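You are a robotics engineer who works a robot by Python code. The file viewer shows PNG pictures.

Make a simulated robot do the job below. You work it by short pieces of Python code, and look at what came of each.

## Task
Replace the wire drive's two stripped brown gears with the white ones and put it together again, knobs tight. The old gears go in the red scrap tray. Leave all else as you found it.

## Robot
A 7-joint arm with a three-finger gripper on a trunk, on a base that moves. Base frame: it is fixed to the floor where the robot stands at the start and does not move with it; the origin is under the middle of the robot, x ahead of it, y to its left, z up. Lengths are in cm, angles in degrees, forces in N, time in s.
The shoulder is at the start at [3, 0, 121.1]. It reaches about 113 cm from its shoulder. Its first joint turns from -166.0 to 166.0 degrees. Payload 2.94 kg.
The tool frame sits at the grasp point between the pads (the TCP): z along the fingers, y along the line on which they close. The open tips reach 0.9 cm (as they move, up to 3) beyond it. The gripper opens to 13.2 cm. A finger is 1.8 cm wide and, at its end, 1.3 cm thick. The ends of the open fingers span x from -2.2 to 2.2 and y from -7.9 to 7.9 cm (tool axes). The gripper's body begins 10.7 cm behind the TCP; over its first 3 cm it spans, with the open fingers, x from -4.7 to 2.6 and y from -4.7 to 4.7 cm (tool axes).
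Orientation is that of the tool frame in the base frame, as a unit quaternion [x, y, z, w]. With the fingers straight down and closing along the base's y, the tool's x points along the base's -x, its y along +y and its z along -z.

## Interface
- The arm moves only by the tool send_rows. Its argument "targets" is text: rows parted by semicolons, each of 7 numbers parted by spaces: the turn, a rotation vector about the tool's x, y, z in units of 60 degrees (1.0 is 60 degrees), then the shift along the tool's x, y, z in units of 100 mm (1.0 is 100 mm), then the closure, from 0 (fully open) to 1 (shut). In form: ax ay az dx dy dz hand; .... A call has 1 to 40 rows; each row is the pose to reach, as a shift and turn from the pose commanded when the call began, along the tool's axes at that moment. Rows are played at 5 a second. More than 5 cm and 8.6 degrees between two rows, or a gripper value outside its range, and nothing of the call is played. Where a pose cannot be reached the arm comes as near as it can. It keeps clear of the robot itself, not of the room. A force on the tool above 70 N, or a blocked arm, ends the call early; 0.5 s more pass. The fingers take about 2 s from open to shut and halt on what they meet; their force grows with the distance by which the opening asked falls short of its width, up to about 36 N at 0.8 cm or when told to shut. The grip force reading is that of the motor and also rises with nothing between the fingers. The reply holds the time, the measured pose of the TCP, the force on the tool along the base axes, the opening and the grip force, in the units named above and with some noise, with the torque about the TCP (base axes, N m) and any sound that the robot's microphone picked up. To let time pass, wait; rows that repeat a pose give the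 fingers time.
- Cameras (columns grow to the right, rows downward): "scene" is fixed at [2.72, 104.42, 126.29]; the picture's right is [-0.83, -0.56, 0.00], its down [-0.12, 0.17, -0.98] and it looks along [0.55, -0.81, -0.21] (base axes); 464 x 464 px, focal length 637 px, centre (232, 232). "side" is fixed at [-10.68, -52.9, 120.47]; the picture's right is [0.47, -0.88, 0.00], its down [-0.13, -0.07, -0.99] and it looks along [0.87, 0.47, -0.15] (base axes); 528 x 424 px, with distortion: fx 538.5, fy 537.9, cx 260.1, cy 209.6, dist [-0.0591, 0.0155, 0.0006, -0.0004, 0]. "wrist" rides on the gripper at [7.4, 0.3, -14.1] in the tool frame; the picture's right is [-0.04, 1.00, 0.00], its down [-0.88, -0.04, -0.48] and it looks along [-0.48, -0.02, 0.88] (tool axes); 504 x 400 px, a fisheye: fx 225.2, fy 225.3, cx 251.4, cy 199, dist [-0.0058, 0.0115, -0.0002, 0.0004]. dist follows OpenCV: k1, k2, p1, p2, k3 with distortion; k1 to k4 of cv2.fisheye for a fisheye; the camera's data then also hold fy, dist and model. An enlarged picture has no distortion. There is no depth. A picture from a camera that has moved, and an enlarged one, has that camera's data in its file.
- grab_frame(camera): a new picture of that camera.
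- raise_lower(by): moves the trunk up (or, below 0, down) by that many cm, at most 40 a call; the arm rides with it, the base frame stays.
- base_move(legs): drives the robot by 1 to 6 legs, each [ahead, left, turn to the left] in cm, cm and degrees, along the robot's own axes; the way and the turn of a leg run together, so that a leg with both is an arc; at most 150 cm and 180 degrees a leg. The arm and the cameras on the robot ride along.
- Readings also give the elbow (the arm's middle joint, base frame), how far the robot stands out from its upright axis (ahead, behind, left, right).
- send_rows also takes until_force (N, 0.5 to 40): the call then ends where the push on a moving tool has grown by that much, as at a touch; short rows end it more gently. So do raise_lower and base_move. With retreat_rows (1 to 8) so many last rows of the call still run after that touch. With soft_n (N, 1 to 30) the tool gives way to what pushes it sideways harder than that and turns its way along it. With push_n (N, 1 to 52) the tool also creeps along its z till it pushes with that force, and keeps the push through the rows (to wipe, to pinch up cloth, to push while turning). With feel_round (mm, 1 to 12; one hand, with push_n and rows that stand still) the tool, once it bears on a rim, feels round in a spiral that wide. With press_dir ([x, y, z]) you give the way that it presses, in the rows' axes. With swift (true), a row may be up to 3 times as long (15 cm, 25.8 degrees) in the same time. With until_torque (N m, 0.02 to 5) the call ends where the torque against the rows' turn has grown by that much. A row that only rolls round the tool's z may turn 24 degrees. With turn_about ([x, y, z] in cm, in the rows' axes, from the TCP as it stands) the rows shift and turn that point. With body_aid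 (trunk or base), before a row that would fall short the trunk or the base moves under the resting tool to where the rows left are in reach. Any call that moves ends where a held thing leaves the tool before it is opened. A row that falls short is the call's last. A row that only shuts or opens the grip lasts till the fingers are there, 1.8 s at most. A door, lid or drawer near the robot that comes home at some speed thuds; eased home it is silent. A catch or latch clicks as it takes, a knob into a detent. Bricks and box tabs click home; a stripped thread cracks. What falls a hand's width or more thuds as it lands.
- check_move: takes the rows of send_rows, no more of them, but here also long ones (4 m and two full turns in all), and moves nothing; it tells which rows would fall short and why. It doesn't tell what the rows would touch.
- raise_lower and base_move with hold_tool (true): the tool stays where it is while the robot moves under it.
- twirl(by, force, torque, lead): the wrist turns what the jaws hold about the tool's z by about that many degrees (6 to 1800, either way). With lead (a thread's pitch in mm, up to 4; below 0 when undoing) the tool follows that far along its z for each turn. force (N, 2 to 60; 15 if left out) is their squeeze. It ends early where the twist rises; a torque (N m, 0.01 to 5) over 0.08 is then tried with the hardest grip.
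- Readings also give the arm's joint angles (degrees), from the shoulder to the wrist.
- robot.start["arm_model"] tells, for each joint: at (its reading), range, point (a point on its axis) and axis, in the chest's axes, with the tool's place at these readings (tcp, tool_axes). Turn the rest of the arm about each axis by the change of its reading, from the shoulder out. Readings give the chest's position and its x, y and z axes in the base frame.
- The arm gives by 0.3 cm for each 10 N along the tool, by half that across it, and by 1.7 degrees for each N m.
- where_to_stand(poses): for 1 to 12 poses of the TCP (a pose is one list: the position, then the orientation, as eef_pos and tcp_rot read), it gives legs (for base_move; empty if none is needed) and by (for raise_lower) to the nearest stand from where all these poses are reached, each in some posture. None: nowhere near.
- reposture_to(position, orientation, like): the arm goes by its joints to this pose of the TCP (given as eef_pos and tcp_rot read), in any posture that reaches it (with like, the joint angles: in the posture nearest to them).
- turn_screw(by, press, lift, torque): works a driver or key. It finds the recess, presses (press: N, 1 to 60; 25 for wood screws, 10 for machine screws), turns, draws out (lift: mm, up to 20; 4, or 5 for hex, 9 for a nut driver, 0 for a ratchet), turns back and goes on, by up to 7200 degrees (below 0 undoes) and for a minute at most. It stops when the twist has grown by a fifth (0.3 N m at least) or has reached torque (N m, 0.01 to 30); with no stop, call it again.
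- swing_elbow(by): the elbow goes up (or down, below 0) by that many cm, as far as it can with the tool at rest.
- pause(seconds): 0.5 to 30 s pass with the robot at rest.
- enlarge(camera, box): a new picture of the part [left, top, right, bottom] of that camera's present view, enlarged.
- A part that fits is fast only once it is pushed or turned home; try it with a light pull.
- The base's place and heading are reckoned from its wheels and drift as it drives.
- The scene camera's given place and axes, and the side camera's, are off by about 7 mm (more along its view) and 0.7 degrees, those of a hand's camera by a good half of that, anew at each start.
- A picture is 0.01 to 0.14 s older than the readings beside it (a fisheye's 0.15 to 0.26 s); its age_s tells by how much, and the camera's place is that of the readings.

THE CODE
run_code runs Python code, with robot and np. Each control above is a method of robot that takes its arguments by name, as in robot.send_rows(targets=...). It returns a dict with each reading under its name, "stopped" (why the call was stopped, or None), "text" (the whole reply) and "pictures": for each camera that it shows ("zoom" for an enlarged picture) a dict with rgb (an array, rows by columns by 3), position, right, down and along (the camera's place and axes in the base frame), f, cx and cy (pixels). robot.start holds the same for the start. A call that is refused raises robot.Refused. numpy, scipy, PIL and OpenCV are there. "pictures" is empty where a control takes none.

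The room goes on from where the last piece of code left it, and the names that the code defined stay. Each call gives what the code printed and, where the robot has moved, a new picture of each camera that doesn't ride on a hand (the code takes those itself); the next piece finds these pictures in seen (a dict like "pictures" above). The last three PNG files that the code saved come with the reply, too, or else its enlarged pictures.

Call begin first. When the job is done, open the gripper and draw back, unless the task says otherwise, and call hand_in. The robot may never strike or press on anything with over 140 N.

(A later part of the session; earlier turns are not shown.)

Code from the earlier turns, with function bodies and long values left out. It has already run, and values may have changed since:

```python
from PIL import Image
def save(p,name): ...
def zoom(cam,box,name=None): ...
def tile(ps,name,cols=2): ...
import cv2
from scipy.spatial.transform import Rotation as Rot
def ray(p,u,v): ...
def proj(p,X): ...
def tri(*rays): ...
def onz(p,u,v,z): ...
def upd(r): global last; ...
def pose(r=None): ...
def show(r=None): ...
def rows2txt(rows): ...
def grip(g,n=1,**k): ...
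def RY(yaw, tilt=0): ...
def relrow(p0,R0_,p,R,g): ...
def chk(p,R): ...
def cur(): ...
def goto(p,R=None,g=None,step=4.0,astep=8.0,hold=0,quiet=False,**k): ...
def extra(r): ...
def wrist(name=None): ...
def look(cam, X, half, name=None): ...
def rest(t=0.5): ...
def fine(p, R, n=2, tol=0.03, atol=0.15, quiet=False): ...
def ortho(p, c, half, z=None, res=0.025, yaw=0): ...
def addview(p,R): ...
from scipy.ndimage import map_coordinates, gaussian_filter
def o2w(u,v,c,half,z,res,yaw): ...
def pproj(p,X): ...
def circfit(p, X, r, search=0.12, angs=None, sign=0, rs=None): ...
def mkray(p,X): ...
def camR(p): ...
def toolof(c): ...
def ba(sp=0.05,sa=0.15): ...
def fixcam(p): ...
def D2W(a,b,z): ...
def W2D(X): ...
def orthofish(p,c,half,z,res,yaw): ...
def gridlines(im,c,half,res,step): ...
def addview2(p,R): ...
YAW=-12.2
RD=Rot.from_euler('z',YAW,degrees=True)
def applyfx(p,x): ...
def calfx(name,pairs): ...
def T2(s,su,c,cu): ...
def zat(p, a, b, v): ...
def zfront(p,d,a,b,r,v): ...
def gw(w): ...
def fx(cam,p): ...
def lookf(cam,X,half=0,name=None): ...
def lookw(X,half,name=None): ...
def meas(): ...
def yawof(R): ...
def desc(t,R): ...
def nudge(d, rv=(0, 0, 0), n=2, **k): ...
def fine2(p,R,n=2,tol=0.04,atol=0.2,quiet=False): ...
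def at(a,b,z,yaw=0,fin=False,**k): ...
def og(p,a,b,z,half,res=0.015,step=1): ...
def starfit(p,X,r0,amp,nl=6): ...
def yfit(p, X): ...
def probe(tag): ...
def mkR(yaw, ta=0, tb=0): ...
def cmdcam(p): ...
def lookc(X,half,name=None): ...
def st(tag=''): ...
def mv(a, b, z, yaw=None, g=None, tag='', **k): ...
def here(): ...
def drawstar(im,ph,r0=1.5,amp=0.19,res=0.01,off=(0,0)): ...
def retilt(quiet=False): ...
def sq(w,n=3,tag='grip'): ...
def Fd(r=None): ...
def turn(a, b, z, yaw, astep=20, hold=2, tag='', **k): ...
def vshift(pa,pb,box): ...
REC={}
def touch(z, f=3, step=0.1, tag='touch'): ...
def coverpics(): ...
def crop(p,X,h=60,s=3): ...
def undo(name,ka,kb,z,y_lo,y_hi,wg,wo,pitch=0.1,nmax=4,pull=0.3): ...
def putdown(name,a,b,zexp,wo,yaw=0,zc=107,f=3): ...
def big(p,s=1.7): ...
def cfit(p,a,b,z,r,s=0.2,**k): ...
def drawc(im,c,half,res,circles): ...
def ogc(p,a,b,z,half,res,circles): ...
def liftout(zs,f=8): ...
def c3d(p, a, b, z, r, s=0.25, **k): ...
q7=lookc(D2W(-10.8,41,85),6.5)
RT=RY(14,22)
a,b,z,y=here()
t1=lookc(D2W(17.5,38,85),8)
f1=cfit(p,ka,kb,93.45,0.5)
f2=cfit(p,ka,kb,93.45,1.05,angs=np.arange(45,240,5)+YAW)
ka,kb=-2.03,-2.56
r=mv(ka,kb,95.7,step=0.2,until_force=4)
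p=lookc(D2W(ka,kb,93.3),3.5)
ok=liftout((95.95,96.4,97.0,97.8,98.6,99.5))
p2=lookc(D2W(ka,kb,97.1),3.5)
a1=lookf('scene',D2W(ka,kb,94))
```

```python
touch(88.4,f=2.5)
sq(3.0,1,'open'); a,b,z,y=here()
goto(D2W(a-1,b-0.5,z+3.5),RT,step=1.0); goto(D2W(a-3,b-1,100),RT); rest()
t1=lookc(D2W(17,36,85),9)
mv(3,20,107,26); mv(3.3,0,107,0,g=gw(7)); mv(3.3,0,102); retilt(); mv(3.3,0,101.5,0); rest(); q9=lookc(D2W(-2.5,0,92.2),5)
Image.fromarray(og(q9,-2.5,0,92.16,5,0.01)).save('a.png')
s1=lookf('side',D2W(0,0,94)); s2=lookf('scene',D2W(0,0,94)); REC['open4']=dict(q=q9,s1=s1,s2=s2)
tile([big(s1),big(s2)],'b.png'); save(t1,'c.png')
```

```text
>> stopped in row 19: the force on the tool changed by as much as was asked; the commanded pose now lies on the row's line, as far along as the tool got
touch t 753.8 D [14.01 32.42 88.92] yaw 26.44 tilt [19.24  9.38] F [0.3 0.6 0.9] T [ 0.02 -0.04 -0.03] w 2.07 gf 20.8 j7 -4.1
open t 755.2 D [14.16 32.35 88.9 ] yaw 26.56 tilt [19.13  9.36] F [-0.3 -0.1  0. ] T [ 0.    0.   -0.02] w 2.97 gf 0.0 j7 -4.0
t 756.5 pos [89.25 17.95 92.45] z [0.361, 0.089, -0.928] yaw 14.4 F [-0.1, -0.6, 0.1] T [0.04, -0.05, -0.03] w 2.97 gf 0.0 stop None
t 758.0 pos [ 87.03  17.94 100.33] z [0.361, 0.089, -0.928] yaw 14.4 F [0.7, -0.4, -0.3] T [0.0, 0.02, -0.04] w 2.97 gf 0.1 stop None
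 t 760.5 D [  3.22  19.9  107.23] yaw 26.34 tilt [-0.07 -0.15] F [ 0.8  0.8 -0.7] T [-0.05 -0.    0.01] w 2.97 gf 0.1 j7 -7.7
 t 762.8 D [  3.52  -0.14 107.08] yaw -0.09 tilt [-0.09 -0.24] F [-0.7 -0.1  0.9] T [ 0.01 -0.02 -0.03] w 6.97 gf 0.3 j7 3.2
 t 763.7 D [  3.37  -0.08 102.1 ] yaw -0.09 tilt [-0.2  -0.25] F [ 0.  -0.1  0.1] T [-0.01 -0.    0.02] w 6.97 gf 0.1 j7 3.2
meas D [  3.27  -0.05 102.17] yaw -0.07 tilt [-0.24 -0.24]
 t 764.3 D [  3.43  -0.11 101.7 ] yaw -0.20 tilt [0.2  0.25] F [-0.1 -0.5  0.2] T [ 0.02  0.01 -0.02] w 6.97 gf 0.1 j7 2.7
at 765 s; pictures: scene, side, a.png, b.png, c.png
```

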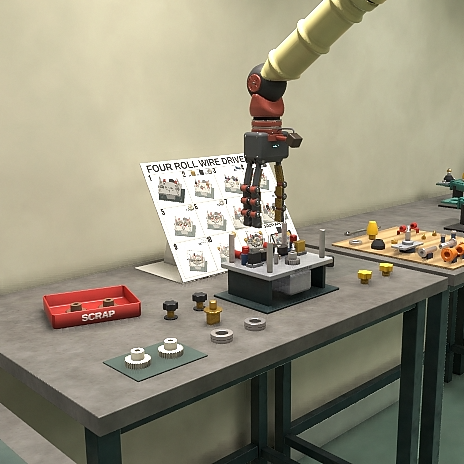

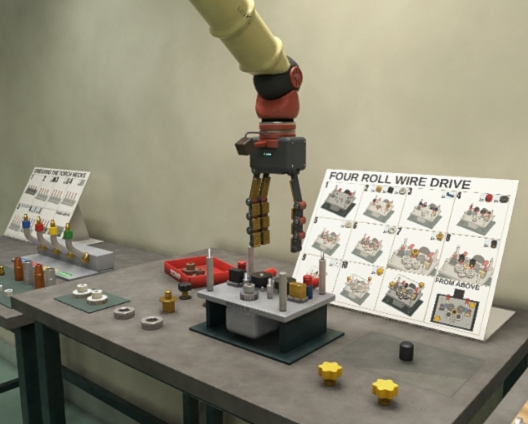

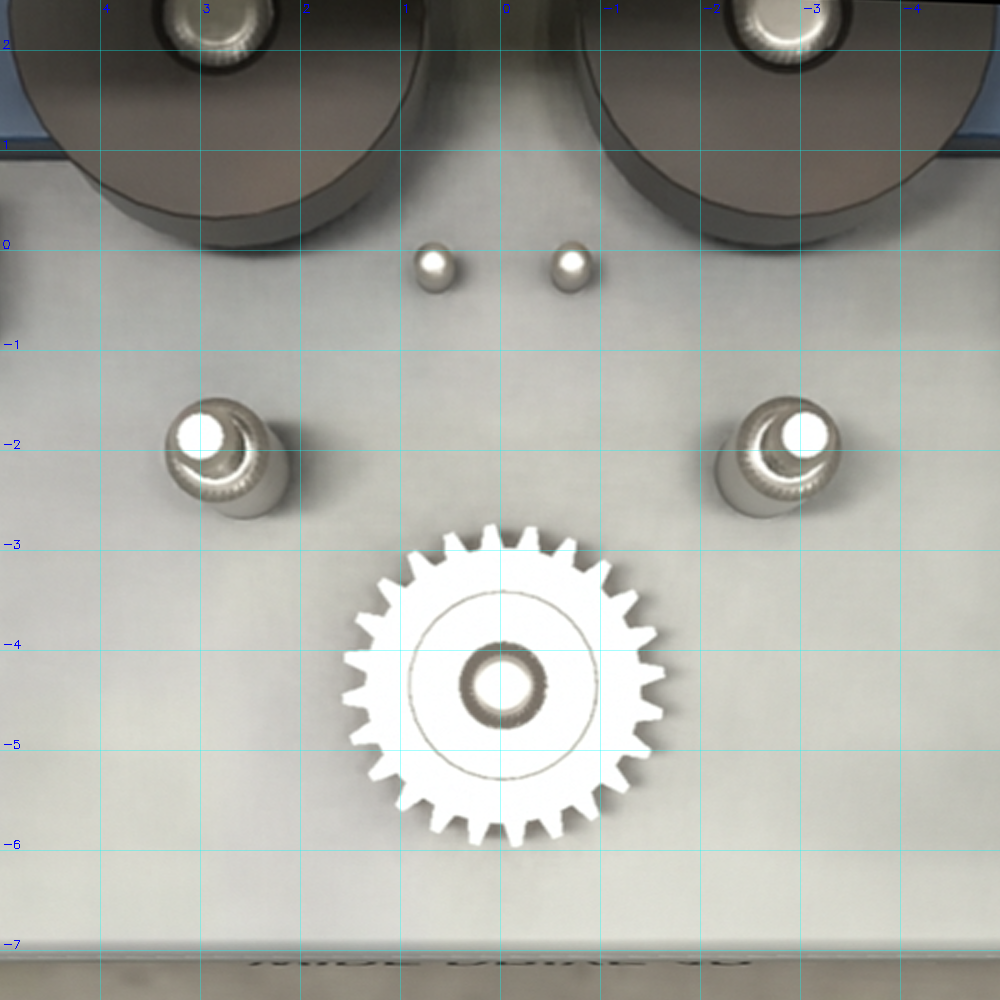

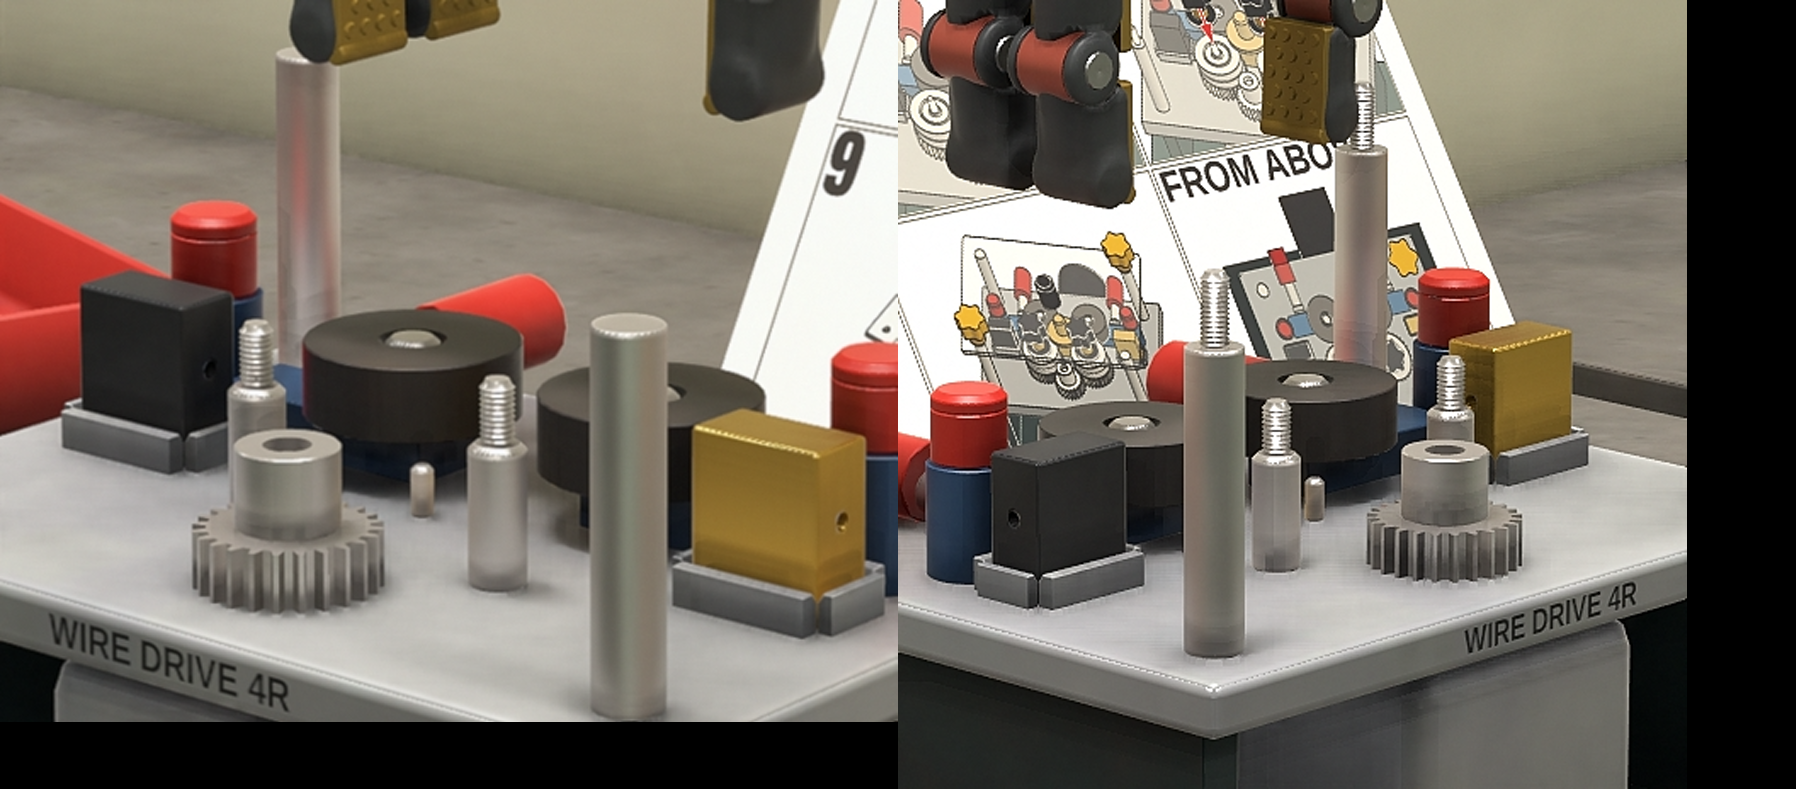

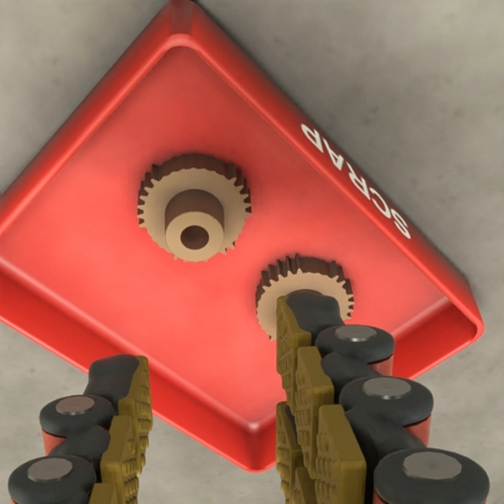

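```python
def teeth(p,a,b,z,r0,r1,N=None,angs=None):
    im=np.asarray(p['rgb']).astype(float).mean(-1)
    th=np.arange(0,360,0.25) if angs is None else np.asarray(angs,float)
    rr=np.linspace(r0,r1,6); t=np.radians(th+YAW); c=D2W(a,b,z)
    P=np.stack([c[0]+np.outer(np.cos(t),rr),c[1]+np.outer(np.sin(t),rr),np.full((len(t),len(rr)),z)],-1)
    uv=pproj(p,P); I=map_coordinates(im,[uv[...,1],uv[...,0]],order=1,mode='nearest').mean(1); I=I-I.mean()
    if angs is not None: I=I*np.hanning(len(I))
    amp={n:np.sum(I*np.exp(1j*n*np.radians(th)))/len(th) for n in range(20,40)}
    n=N or max(amp,key=lambda n:abs(amp[n]))
    return n,round(float(np.degrees(np.angle(amp[n]))/n),2),round(abs(amp[n]),1)
Pn=cfit(q9,-4.3,0,93.55,0.88)[0]; SL=cfit(q9,-2.1,2.7,94.5,0.21)[0]; SR=cfit(q9,-2.1,-2.75,94.5,0.21)[0]; print(Pn,SL,SR)
tp=teeth(q9,Pn[0],Pn[1],92.16,1.45,1.56); print(tp, np.degrees(np.arctan2(*(SL-SR)[[0,1]])))
for a,b in ((-10.03,43.55),(-10.45,37.25)):
    X=cfit(q7,a,b,86.15,1.05)[0]; print(X,teeth(q7,X[0],X[1],84.9,1.92,2.06))
def need(G,P,php,N):
    th=np.degrees(np.arctan2(G[1]-P[1],G[0]-P[0])); dp=(php-th+7.5)%15-7.5
    return (th+180-dp*24/N+180/N+180/N)%(360/N)-180/N
for N in (33,34): print(N,need(SL,Pn,tp[1],N),need(SR,Pn,tp[1],N))
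```

```text
[-4.38 -0.02 93.55] [-2.1  2.7 94.5] [-2.09 -2.74 94.5 ]
(24, 4.77, np.float64(30.2)) -0.13325763363606796
[-10.03  43.56  86.15] (32, 3.25, np.float64(52.5))
[-10.44  37.24  86.15] (32, 1.87, np.float64(48.5))
33 -4.171916368974249 -2.574285669496457
34 2.7190051959665515 1.3247147722310055
at 765 s; pictures: none, as the robot has not moved
```

```python
print(need(SL,Pn,tp[1],32),need(SR,Pn,tp[1],32))
ka,kb=-10.44,37.24
mv(3.3,0,107); mv(ka,kb,105,6.1,g=gw(3.2)); mv(ka,kb,93); retilt(); mv(ka,kb,91.5,6.1); mv(ka,kb,90.2,step=0.3,until_force=4); rest()
p=lookc(D2W(ka,kb,86),3.2); print(desc(*p['tool'])); f1=cfit(p,ka,kb,86.15,0.51); f2=cfit(p,ka,kb,86.15,1.05,angs=np.arange(-90,100,5)+YAW); print(f1,f2)
print(teeth(p,f1[0][0],f1[0][1],84.9,1.92,2.06,32,np.arange(-40,52,0.25)))
tile([ogc(p,ka,kb,86.15,3,0.01,[(*f1[0][:2],f1[1]),(*f2[0][:2],f2[1])]),lookf('side',D2W(ka,kb,86)),lookf('scene',D2W(ka,kb,86))],'a.png',3)
```

```text
-0.24352053172395927 4.533026361168027
 t 765.6 D [  3.38   0.02 107.3 ] yaw -0.09 tilt [0.32 0.26] F [-0.4  1.1 -0.6] T [0.01 0.   0.03] w 6.97 gf 0.1 j7 2.9
 t 768.2 D [-10.51  37.14 105.13] yaw 6.24 tilt [ 0.24 -0.08] F [-0.2  0.3  0.4] T [0.01 0.   0.  ] w 3.17 gf 0.1 j7 29.8
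 t 770.0 D [-10.21  37.22  93.14] yaw 6.24 tilt [0.23 0.04] F [-0.   0.2 -0.3] T [-0.01  0.02  0.04] w 3.17 gf 0.1 j7 29.7
meas D [-10.36  37.2   92.99] yaw 6.03 tilt [ 0.15 -0.15]
 t 770.8 D [-10.27  37.11  91.55] yaw 6.24 tilt [-0.15  0.21] F [-0.   0.2  0. ] T [0.02 0.01 0.  ] w 3.17 gf 0.1 j7 29.1
 t 773.0 D [-10.36  37.16  90.32] yaw 6.24 tilt [-0.15  0.21] F [-0.8  0.1 -0.2] T [ 0.04 -0.    0.03] w 3.17 gf 0.1 j7 29.1
D [-10.42  37.11  90.42] yaw 6.17 tilt [-0.15  0.17]
(array([-10.33,  37.29,  86.15]), np.float64(0.52), np.float64(1.0)) (array([-10.34,  37.28,  86.15]), np.float64(1.06), np.float64(1.0))
(32, 1.88, np.float64(16.6))
at 773 s; pictures: scene, side, a.png
```

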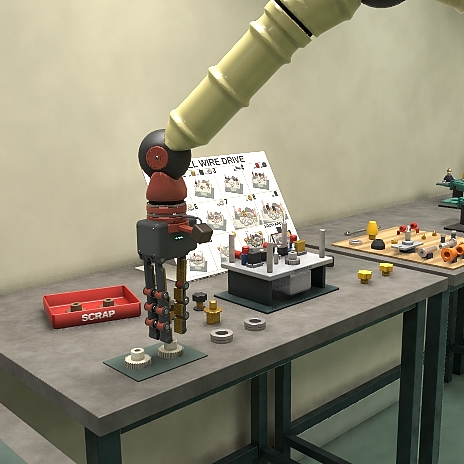

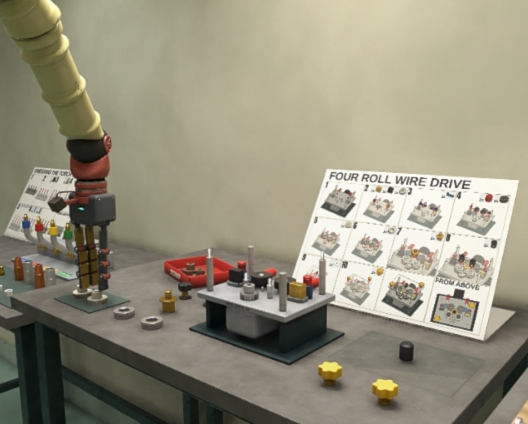

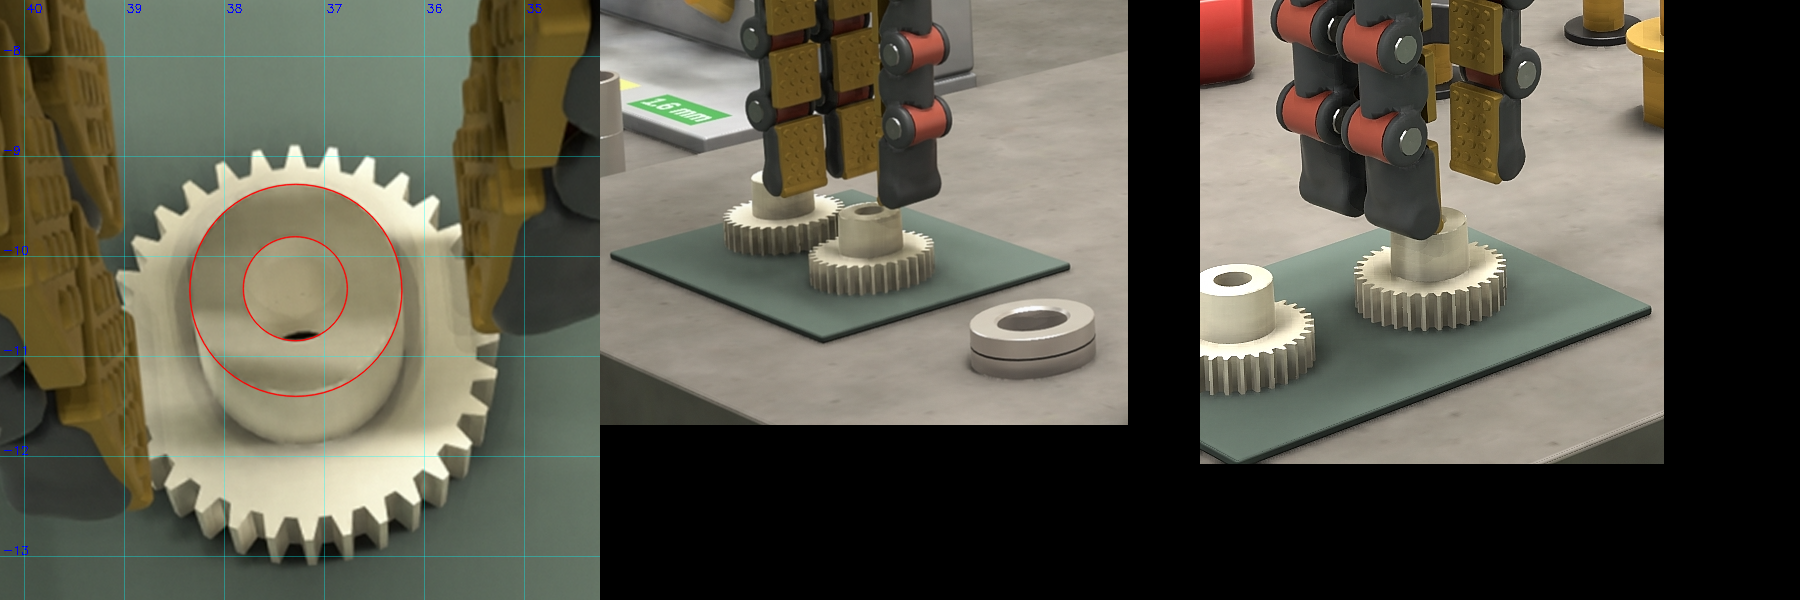

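```python
ka,kb=-10.35,37.25
r=mv(ka,kb,88.45,step=0.2,until_force=4); assert not r['stopped']
rest(); p=lookc(D2W(ka,kb,86),3.2); print('before',cfit(p,ka,kb,86.15,0.52))
sq(1.45)
def inhand(name=None):
    a,b,z,y=here(); zt=z-2.3
    p=lookc(D2W(a,b,zt-0.3),3.2); f=cfit(p,a,b,zt,0.52); f2=cfit(p,a,b,zt,1.055,angs=np.r_[np.arange(-50,50,4)]+YAW+y)
    off=Rot.from_euler('z',-y,degrees=True).apply(f[0]-[a,b,z])
    t1=teeth(p,f[0][0],f[0][1],zt-1.25,1.92,2.06,32,y+np.arange(-26,26,0.25))
    print('bore',f,'hub',f2,'off in hand',off,'phase(far)',t1,'rel',round((t1[1]-y+5.625)%11.25-5.625,2))
    return p,f,t1
p0,f,t1=inhand()
liftout((88.8,91)); p1,f,t1=inhand()
a,b,z,y=here()
tile([ogc(p0,a,b,84.9,3,0.012,[(a,b,2.125)]),ogc(p1,a,b,z-3.55,3,0.012,[(*f[0][:2],2.125)]),lookf('side',D2W(a,b,88)),lookf('scene',D2W(a,b,88))],'a.png',2)
```

```text
t 775.6 D [-10.26  37.24  88.51] yaw 6.24 tilt [-0.13  0.09] F [-0.2  0.4 -0.6] T [0.01 0.   0.02] w 3.17 gf 0.1 j7 29.1
before (array([-10.32,  37.29,  86.15]), np.float64(0.523), np.float64(1.0))
grip t 778.3 D [-10.31  37.27  88.55] yaw 6.24 tilt [-0.04  0.23] F [ 0.1  0.3 -0. ] T [ 0.03 -0.03 -0.01] w 2.09 gf 21.4 j7 29.1
bore (array([-10.25,  37.31,  86.15]), np.float64(0.524), np.float64(1.0)) hub (array([-10.28,  37.31,  86.15]), np.float64(1.069), np.float64(1.0)) off in hand [ 0.1   0.05 -2.3 ] phase(far) (32, 1.73, np.float64(13.4)) rel -4.37
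 t 779.3 D [-10.27  37.21  88.92] yaw 6.24 tilt [-0.04  0.23] F [ 0.3  0.  -0.8] T [ 0.   -0.02  0.01] w 2.09 gf 20.8 j7 29.1
 t 782.1 D [-10.19  37.23  91.1 ] yaw 6.24 tilt [-0.04  0.23] F [-0.1  0.2 -0.2] T [-0.01 -0.    0.01] w 2.09 gf 20.8 j7 29.2
bore (array([-10.25,  37.31,  88.7 ]), np.float64(0.524), np.float64(1.0)) hub (array([-10.29,  37.31,  88.7 ]), np.float64(1.083), np.float64(1.0)) off in hand [ 0.1   0.05 -2.3 ] phase(far) (32, 1.7, np.float64(9.8)) rel -4.4
at 782 s; pictures: scene, side, a.png
```

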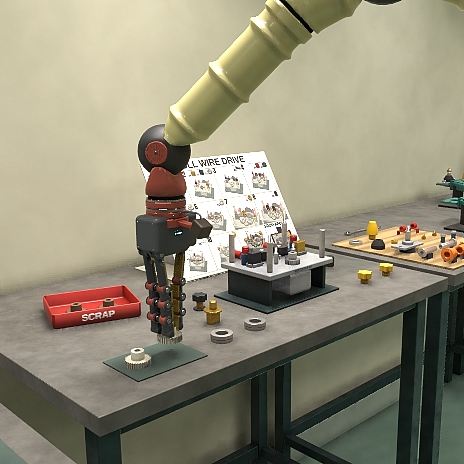

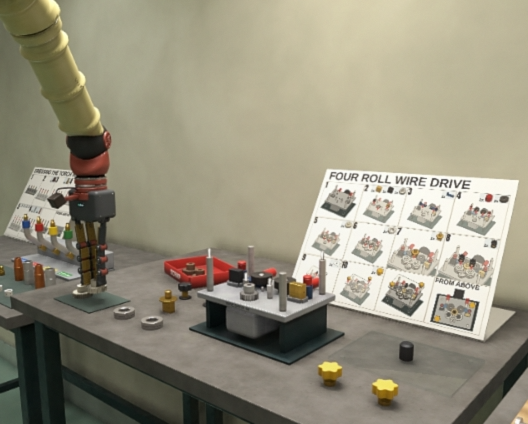

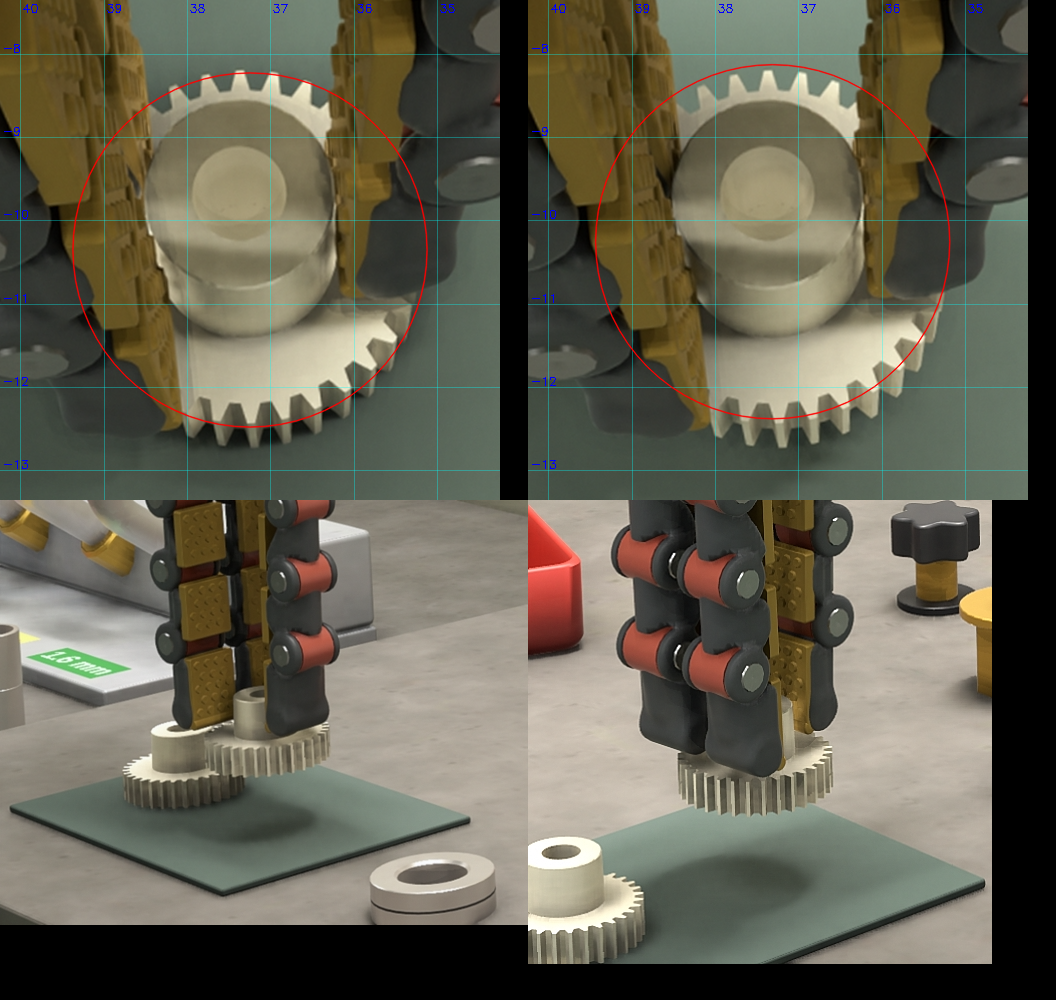

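```python
mv(a,b,104,step=3)
ka,kb=-2.05,2.78; yw=37.9
mv(ka,kb,104,yw); mv(ka,kb,101.5); retilt(); mv(ka,kb,100.3,yw); mv(ka,kb,99.3,step=0.3,until_force=3); rest(); print(desc(*meas()))
def vview(p,a,b,z,half=3,res=0.012,marks=()):
    # upright plane through (a,b) facing the camera; ticks every 0.5 cm, red line = the vertical through (a,b)
    c=D2W(a,b,z); d=c-np.array(p['position']); d[2]=0; d/=np.linalg.norm(d); rt=np.array([d[1],-d[0],0])
    n=int(2*half/res); g=(np.arange(n)-(n-1)/2)*res; U,V=np.meshgrid(g,g)
    uv=pproj(p,c+U[...,None]*rt-V[...,None]*np.array([0,0,1.])).astype(np.float32)
    im=cv2.remap(np.asarray(p['rgb']).astype(np.uint8),uv[...,0],uv[...,1],cv2.INTER_CUBIC); ov=im.copy()
    for m in (0,*marks,*[-q for q in marks]): cv2.line(ov,(int(((n-1)/2+m/res)*16),0),(int(((n-1)/2+m/res)*16),n*16),(255,0,0),1,cv2.LINE_AA,4)
    im=cv2.addWeighted(ov,0.6,im,0.4,0)
    for zz in np.arange(np.ceil((z-half)*2)/2,z+half,0.5):
        v=int((n-1)/2-(zz-z)/res); cv2.line(im,(0,v),(10,v),(0,255,255),1); cv2.putText(im,'%.1f'%zz,(12,v+4),0,0.35,(0,255,255))
    cv2.putText(im,'right=(%.2f,%.2f)'%tuple(RD.inv().apply(rt)[:2]),(n-170,n-6),0,0.45,(255,255,0))
    return im
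def both(a,b,z,half=3,res=0.01,marks=()):
    return [vview(lookf(c,D2W(a,b,z)),a,b,z,half,res,marks) for c in ('side','scene')]
tile(both(-2.1,2.72,94.5,3,0.008,(0.3,2.125)),'a.png')
p=lookc(D2W(-3,1.5,93.5),4.5); print('pinion',cfit(p,-4.25,0.05,93.55,0.88),cfit(p,-2.05,-2.65,94.5,0.21)); save(p,'b.png'); inhand()
```

```text
t 783.6 D [-10.26  37.13 104.17] yaw 6.24 tilt [-0.04  0.23] F [ 0.5 -0.3 -0.3] T [ 0.02  0.02 -0.03] w 2.09 gf 20.5 j7 29.2
 t 786.3 D [ -1.81   2.59 103.94] yaw 37.74 tilt [0.11 0.3 ] F [0.7 0.6 0.3] T [0.01 0.01 0.02] w 2.09 gf 20.9 j7 -32.7
 t 787.0 D [ -1.73   2.65 101.31] yaw 37.74 tilt [0.01 0.26] F [-0.2 -0.5 -0.3] T [0.03 0.02 0.  ] w 2.09 gf 20.9 j7 -32.7
meas D [ -1.9    2.58 101.39] yaw 37.86 tilt [0.14 0.26]
 t 787.8 D [ -1.77   2.74 100.23] yaw 37.74 tilt [-0.21 -0.1 ] F [-0.1 -0.7 -0.1] T [-0.02 -0.02 -0.01] w 2.09 gf 21.2 j7 -32.2
 t 789.1 D [-1.83  2.79 99.18] yaw 37.74 tilt [-0.26  0.01] F [-0.2 -0.4 -0.5] T [0.03 0.02 0.  ] w 2.09 gf 21.2 j7 -32.2
D [-2.05  2.57 99.19] yaw 37.73 tilt [-0.23 -0.15]
pinion (array([-4.32,  0.1 , 93.55]), np.float64(0.87), np.float64(1.0)) (array([-2.  , -2.61, 94.5 ]), np.float64(0.204), np.float64(1.0))
bore (array([-2.  ,  2.89, 97.  ]), np.float64(0.521), np.float64(1.0)) hub (array([-2.  ,  2.89, 97.  ]), np.float64(1.046), np.float64(1.0)) off in hand [ 0.11  0.05 -2.3 ] phase(far) (32, -0.26, np.float64(20.0)) rel -4.41
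at 790 s; pictures: scene, side, a.png, b.png
```

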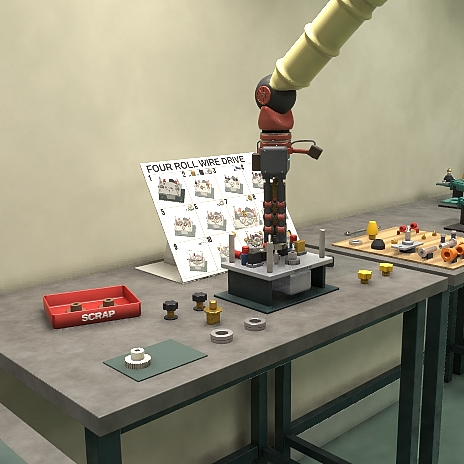

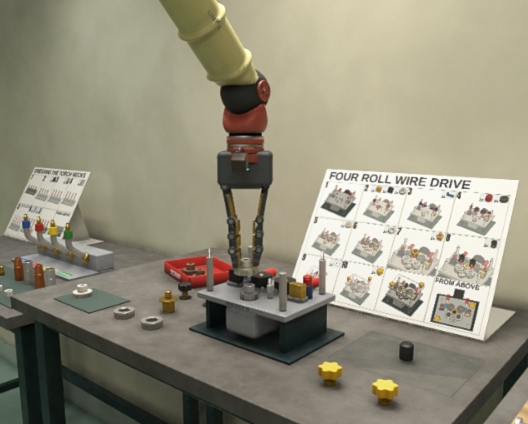

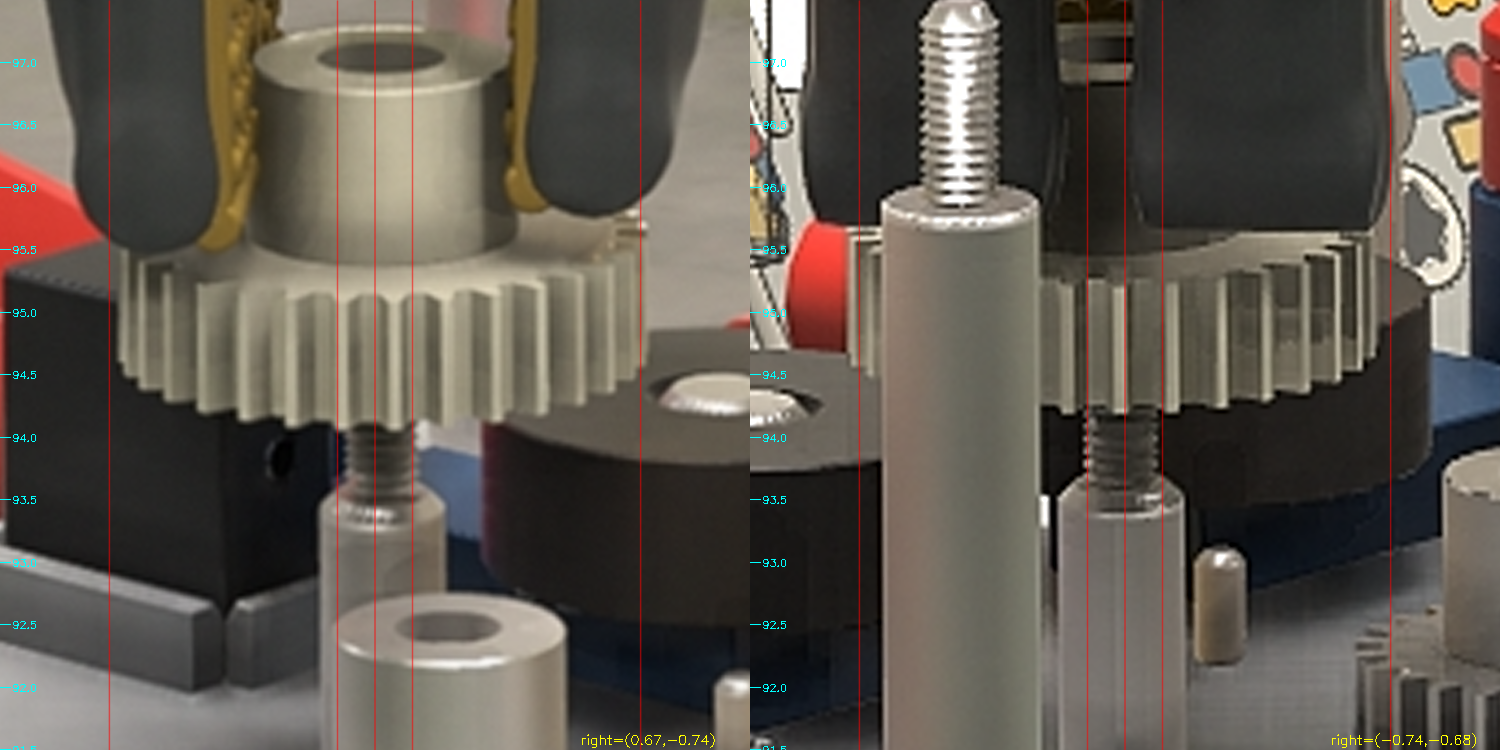

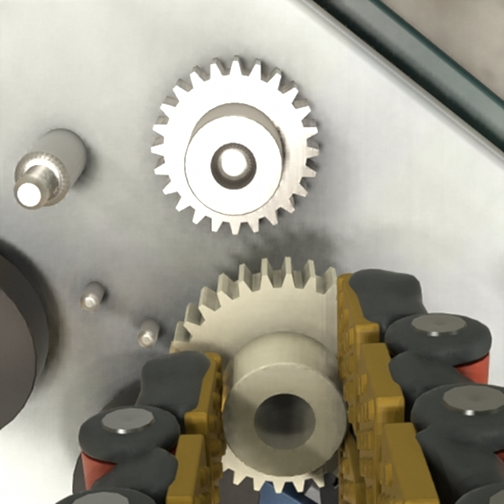

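```python
ka,kb=-2.10,2.73
for z in (98.5,97.7,97.0):
    r=mv(ka,kb,z,step=0.1,until_force=4,hold=2)
    if r['stopped']: break
tile(both(-2.1,2.72,93.5,3,0.01,(0.3,2.125)),'a.png')
p=lookc(D2W(-3.2,1.35,92.3),2.2); save(p,'b.png')
```

```text
t 792.0 D [-1.83  2.63 98.5 ] yaw 37.74 tilt [-0.26  0.01] F [-0.1  0.2 -0.3] T [ 0.03 -0.03  0.01] w 2.09 gf 21.2 j7 -32.2
 t 794.2 D [-1.88  2.68 97.61] yaw 37.74 tilt [-0.26  0.01] F [1.5 1.4 0.1] T [ 0.05 -0.06 -0.01] w 2.09 gf 21.1 j7 -32.4
 t 796.2 D [-1.88  2.71 96.87] yaw 37.74 tilt [-0.26  0.01] F [0.8 2.7 0.5] T [ 0.06 -0.02  0.  ] w 2.09 gf 21.3 j7 -32.5
at 796 s; pictures: scene, side, a.png, b.png
```

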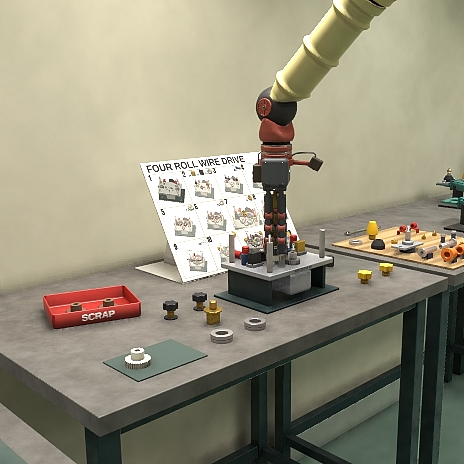

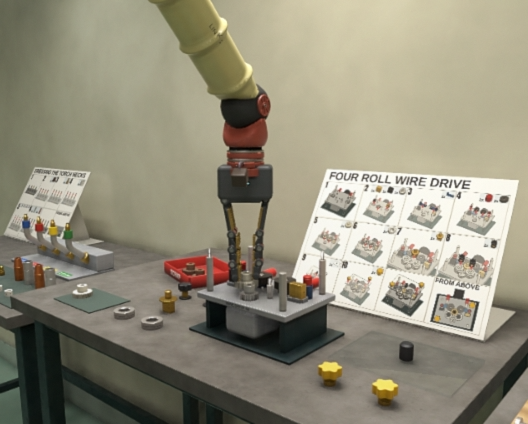

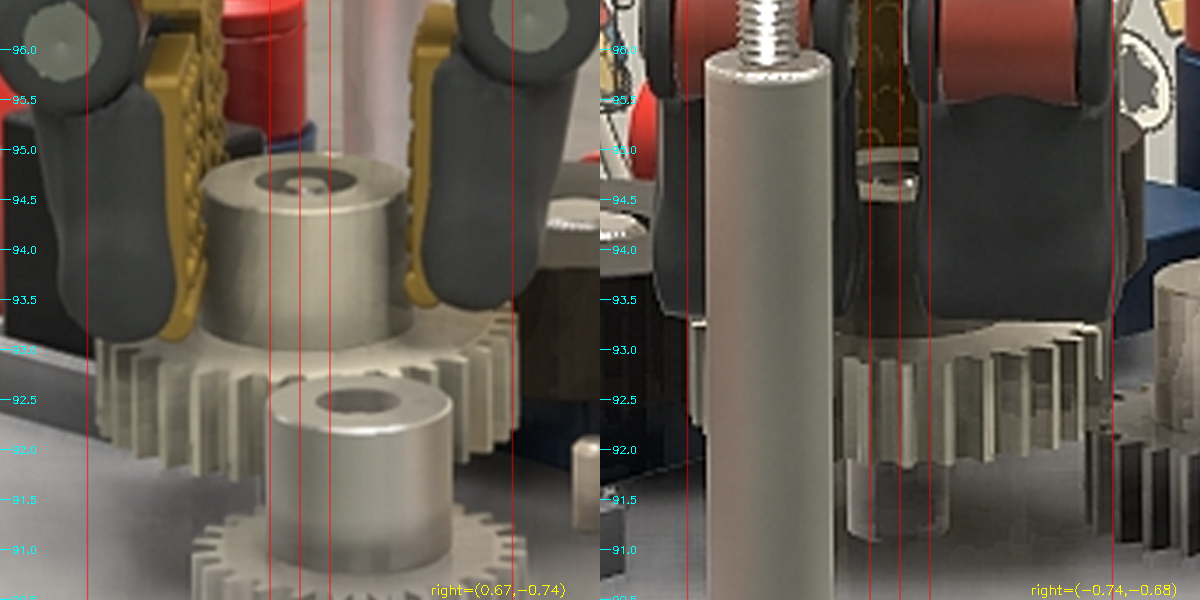

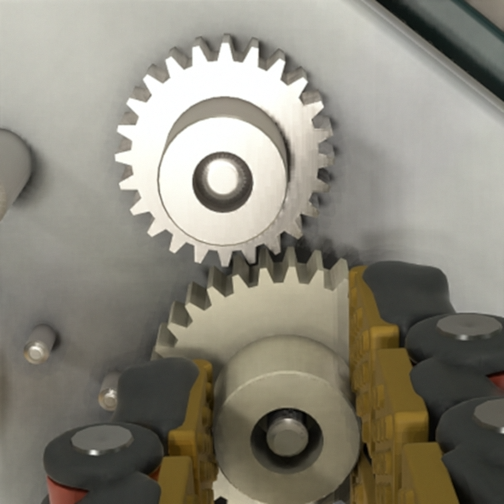

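```python
ka,kb=-2.07,2.79
mv(ka,kb,97.0,hold=3)
hit=touch(95.3,f=4)
print(here())
tile(both(-2.1,2.72,93,3,0.01,(0.3,2.125)),'a.png')
p=lookc(D2W(-3.2,1.35,92.3),2.2); save(p,'b.png')
```

```text
t 797.1 D [-1.86  2.72 96.88] yaw 37.74 tilt [-0.26  0.01] F [-0.   1.1 -0.3] T [ 0.04 -0.    0.02] w 2.09 gf 20.4 j7 -32.3
   >> stopped in row 15: the force on the tool changed by as much as was asked; the commanded pose now lies on the row's line, as far along as the tool got
touch t 801.3 D [-1.96  2.76 95.78] yaw 37.74 tilt [-0.21 -0.1 ] F [ 0.6 -1.4 -0.4] T [ 0.01 -0.06 -0.01] w 2.09 gf 21.1 j7 -32.1
(np.float64(-2.0699999999999945), np.float64(2.7900000000000014), np.float64(95.80367521055479), np.float64(37.900000000000006))
at 801 s; pictures: scene, side, a.png, b.png
```

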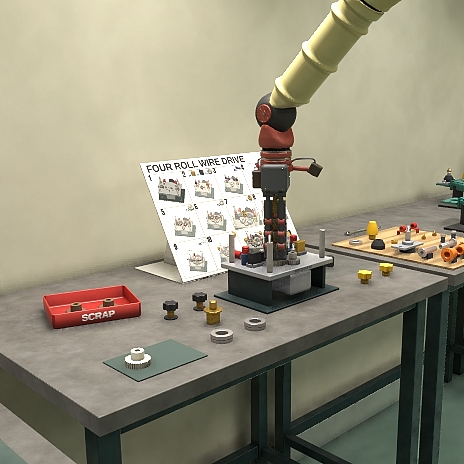

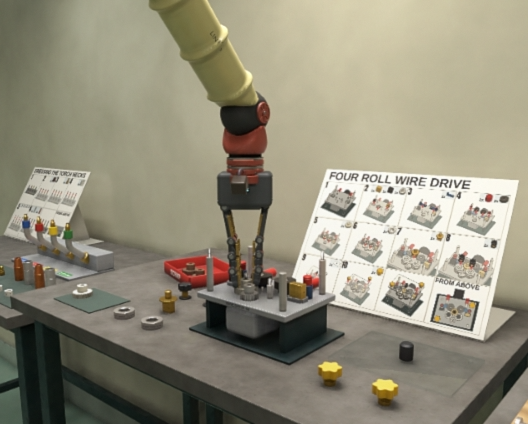

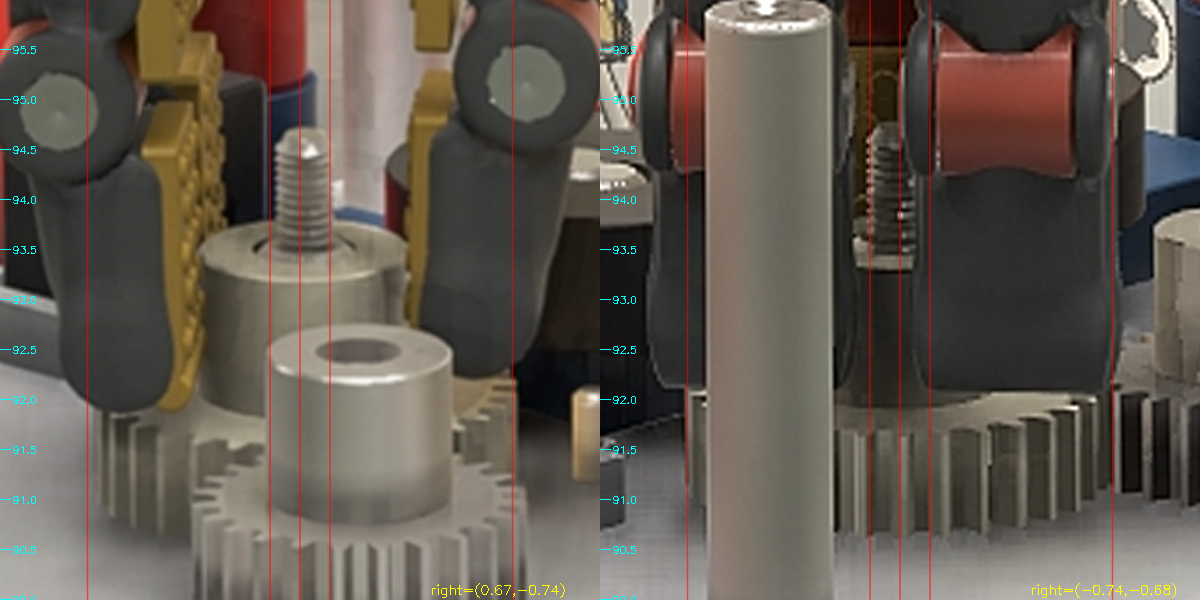

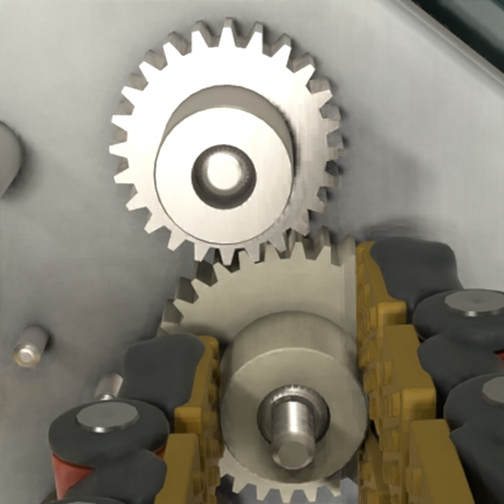

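```python
sq(3.0,1,'open'); mv(ka,kb,99,step=1); mv(3.3,0,103,0,g=gw(7)); mv(3.3,0,101.5,0); rest(); q10=lookc(D2W(-2.5,0,92.2),5)
Image.fromarray(og(q10,-2.5,0,92.16,5,0.0125)).save('a.png')
Pn=cfit(q10,-4.3,0,93.55,0.88)[0]; SL=cfit(q10,-2.1,2.7,94.5,0.21)[0]; SR=cfit(q10,-2.1,-2.75,94.5,0.21)[0]; print(Pn,SL,SR)
tp=teeth(q10,Pn[0],Pn[1],92.16,1.47,1.58,24,np.arange(75,345,0.25)); nR=need(SR,Pn,tp[1],32); print(tp,nR)
yp=(142.4-(nR-3.25)+5.625)%11.25-5.625; print('pick yaw',yp)
ka,kb=-9.96,43.58
mv(3.3,0,107); mv(ka,kb,105,yp,g=gw(3.2)); mv(ka,kb,93); retilt(); mv(ka,kb,91.5,yp); mv(ka,kb,90.2,step=0.3,until_force=4); rest()
p=lookc(D2W(ka,kb,86),3.2); print(desc(*p['tool'])); f1=cfit(p,ka,kb,86.3,0.52); f2=cfit(p,ka,kb,86.3,1.05,angs=np.arange(-90,100,5)+YAW); print(f1,f2)
tile([ogc(p,ka,kb,86.3,3,0.012,[(*f1[0][:2],f1[1]),(*f2[0][:2],f2[1])]),lookf('scene',D2W(ka,kb,86))],'b.png',2)
```

```text
open t 803.9 D [-1.92  2.76 95.74] yaw 37.74 tilt [0.06 0.15] F [-0.1 -0.2 -0.1] T [0.01 0.01 0.  ] w 3.01 gf 0.0 j7 -32.5
 t 805.1 D [-1.78  2.62 98.96] yaw 37.74 tilt [0.06 0.15] F [-0.2 -0.6  0.3] T [-0.01  0.02 -0.03] w 3.01 gf 0.1 j7 -32.5
 t 806.6 D [  3.49  -0.06 102.95] yaw 0.03 tilt [-0.34 -0.04] F [ 0.1 -0.3 -0.4] T [-0.02 -0.    0.01] w 6.97 gf 0.0 j7 2.9
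 t 807.3 D [  3.45   0.   101.5 ] yaw 0.14 tilt [-0.34 -0.04] F [-0.5  0.2 -0.3] T [-0.01 -0.    0.02] w 6.97 gf 0.0 j7 2.8
[-4.28  0.08 93.55] [-2.05  2.81 94.5 ] [-2.05 -2.67 94.5 ]
(24, 4.38, np.float64(14.8)) 3.121586165176666
pick yaw -3.72158616517666
 t 808.6 D [  3.39  -0.08 107.07] yaw 0.14 tilt [-0.22 -0.14] F [-0.4  0.2 -0.6] T [ 0.   -0.01  0.01] w 6.97 gf 0.0 j7 2.8
 t 811.5 D [ -9.85  43.39 104.96] yaw -3.78 tilt [-0.11 -0.12] F [-0.6 -0.2 -0.1] T [0.05 0.01 0.03] w 3.19 gf 0.0 j7 43.1
 t 813.2 D [-9.61 43.35 92.71] yaw -3.78 tilt [-0.23 -0.02] F [-0.5  0.4 -0.2] T [-0.    0.01 -0.02] w 3.19 gf 0.0 j7 42.8
meas D [-9.93 43.42 92.9 ] yaw -3.65 tilt [-0.15 -0.04]
 t 814.5 D [-9.82 43.38 91.32] yaw -3.78 tilt [-0.23 -0.02] F [-0.2 -0.1 -0.6] T [0.03 0.03 0.07] w 3.19 gf 0.1 j7 42.9
 t 816.0 D [-9.82 43.46 90.2 ] yaw -3.78 tilt [-0.23 -0.02] F [0.2 0.4 0.4] T [ 0.02 -0.04  0.  ] w 3.19 gf 0.1 j7 42.9
D [-9.84 43.48 90.18] yaw -3.76 tilt [-0.12  0.04]
(array([-9.92, 43.64, 86.3 ]), np.float64(0.519), np.float64(1.0)) (array([-9.92, 43.64, 86.3 ]), np.float64(1.057), np.float64(1.0))
at 817 s; pictures: scene, side, a.png, b.png
```

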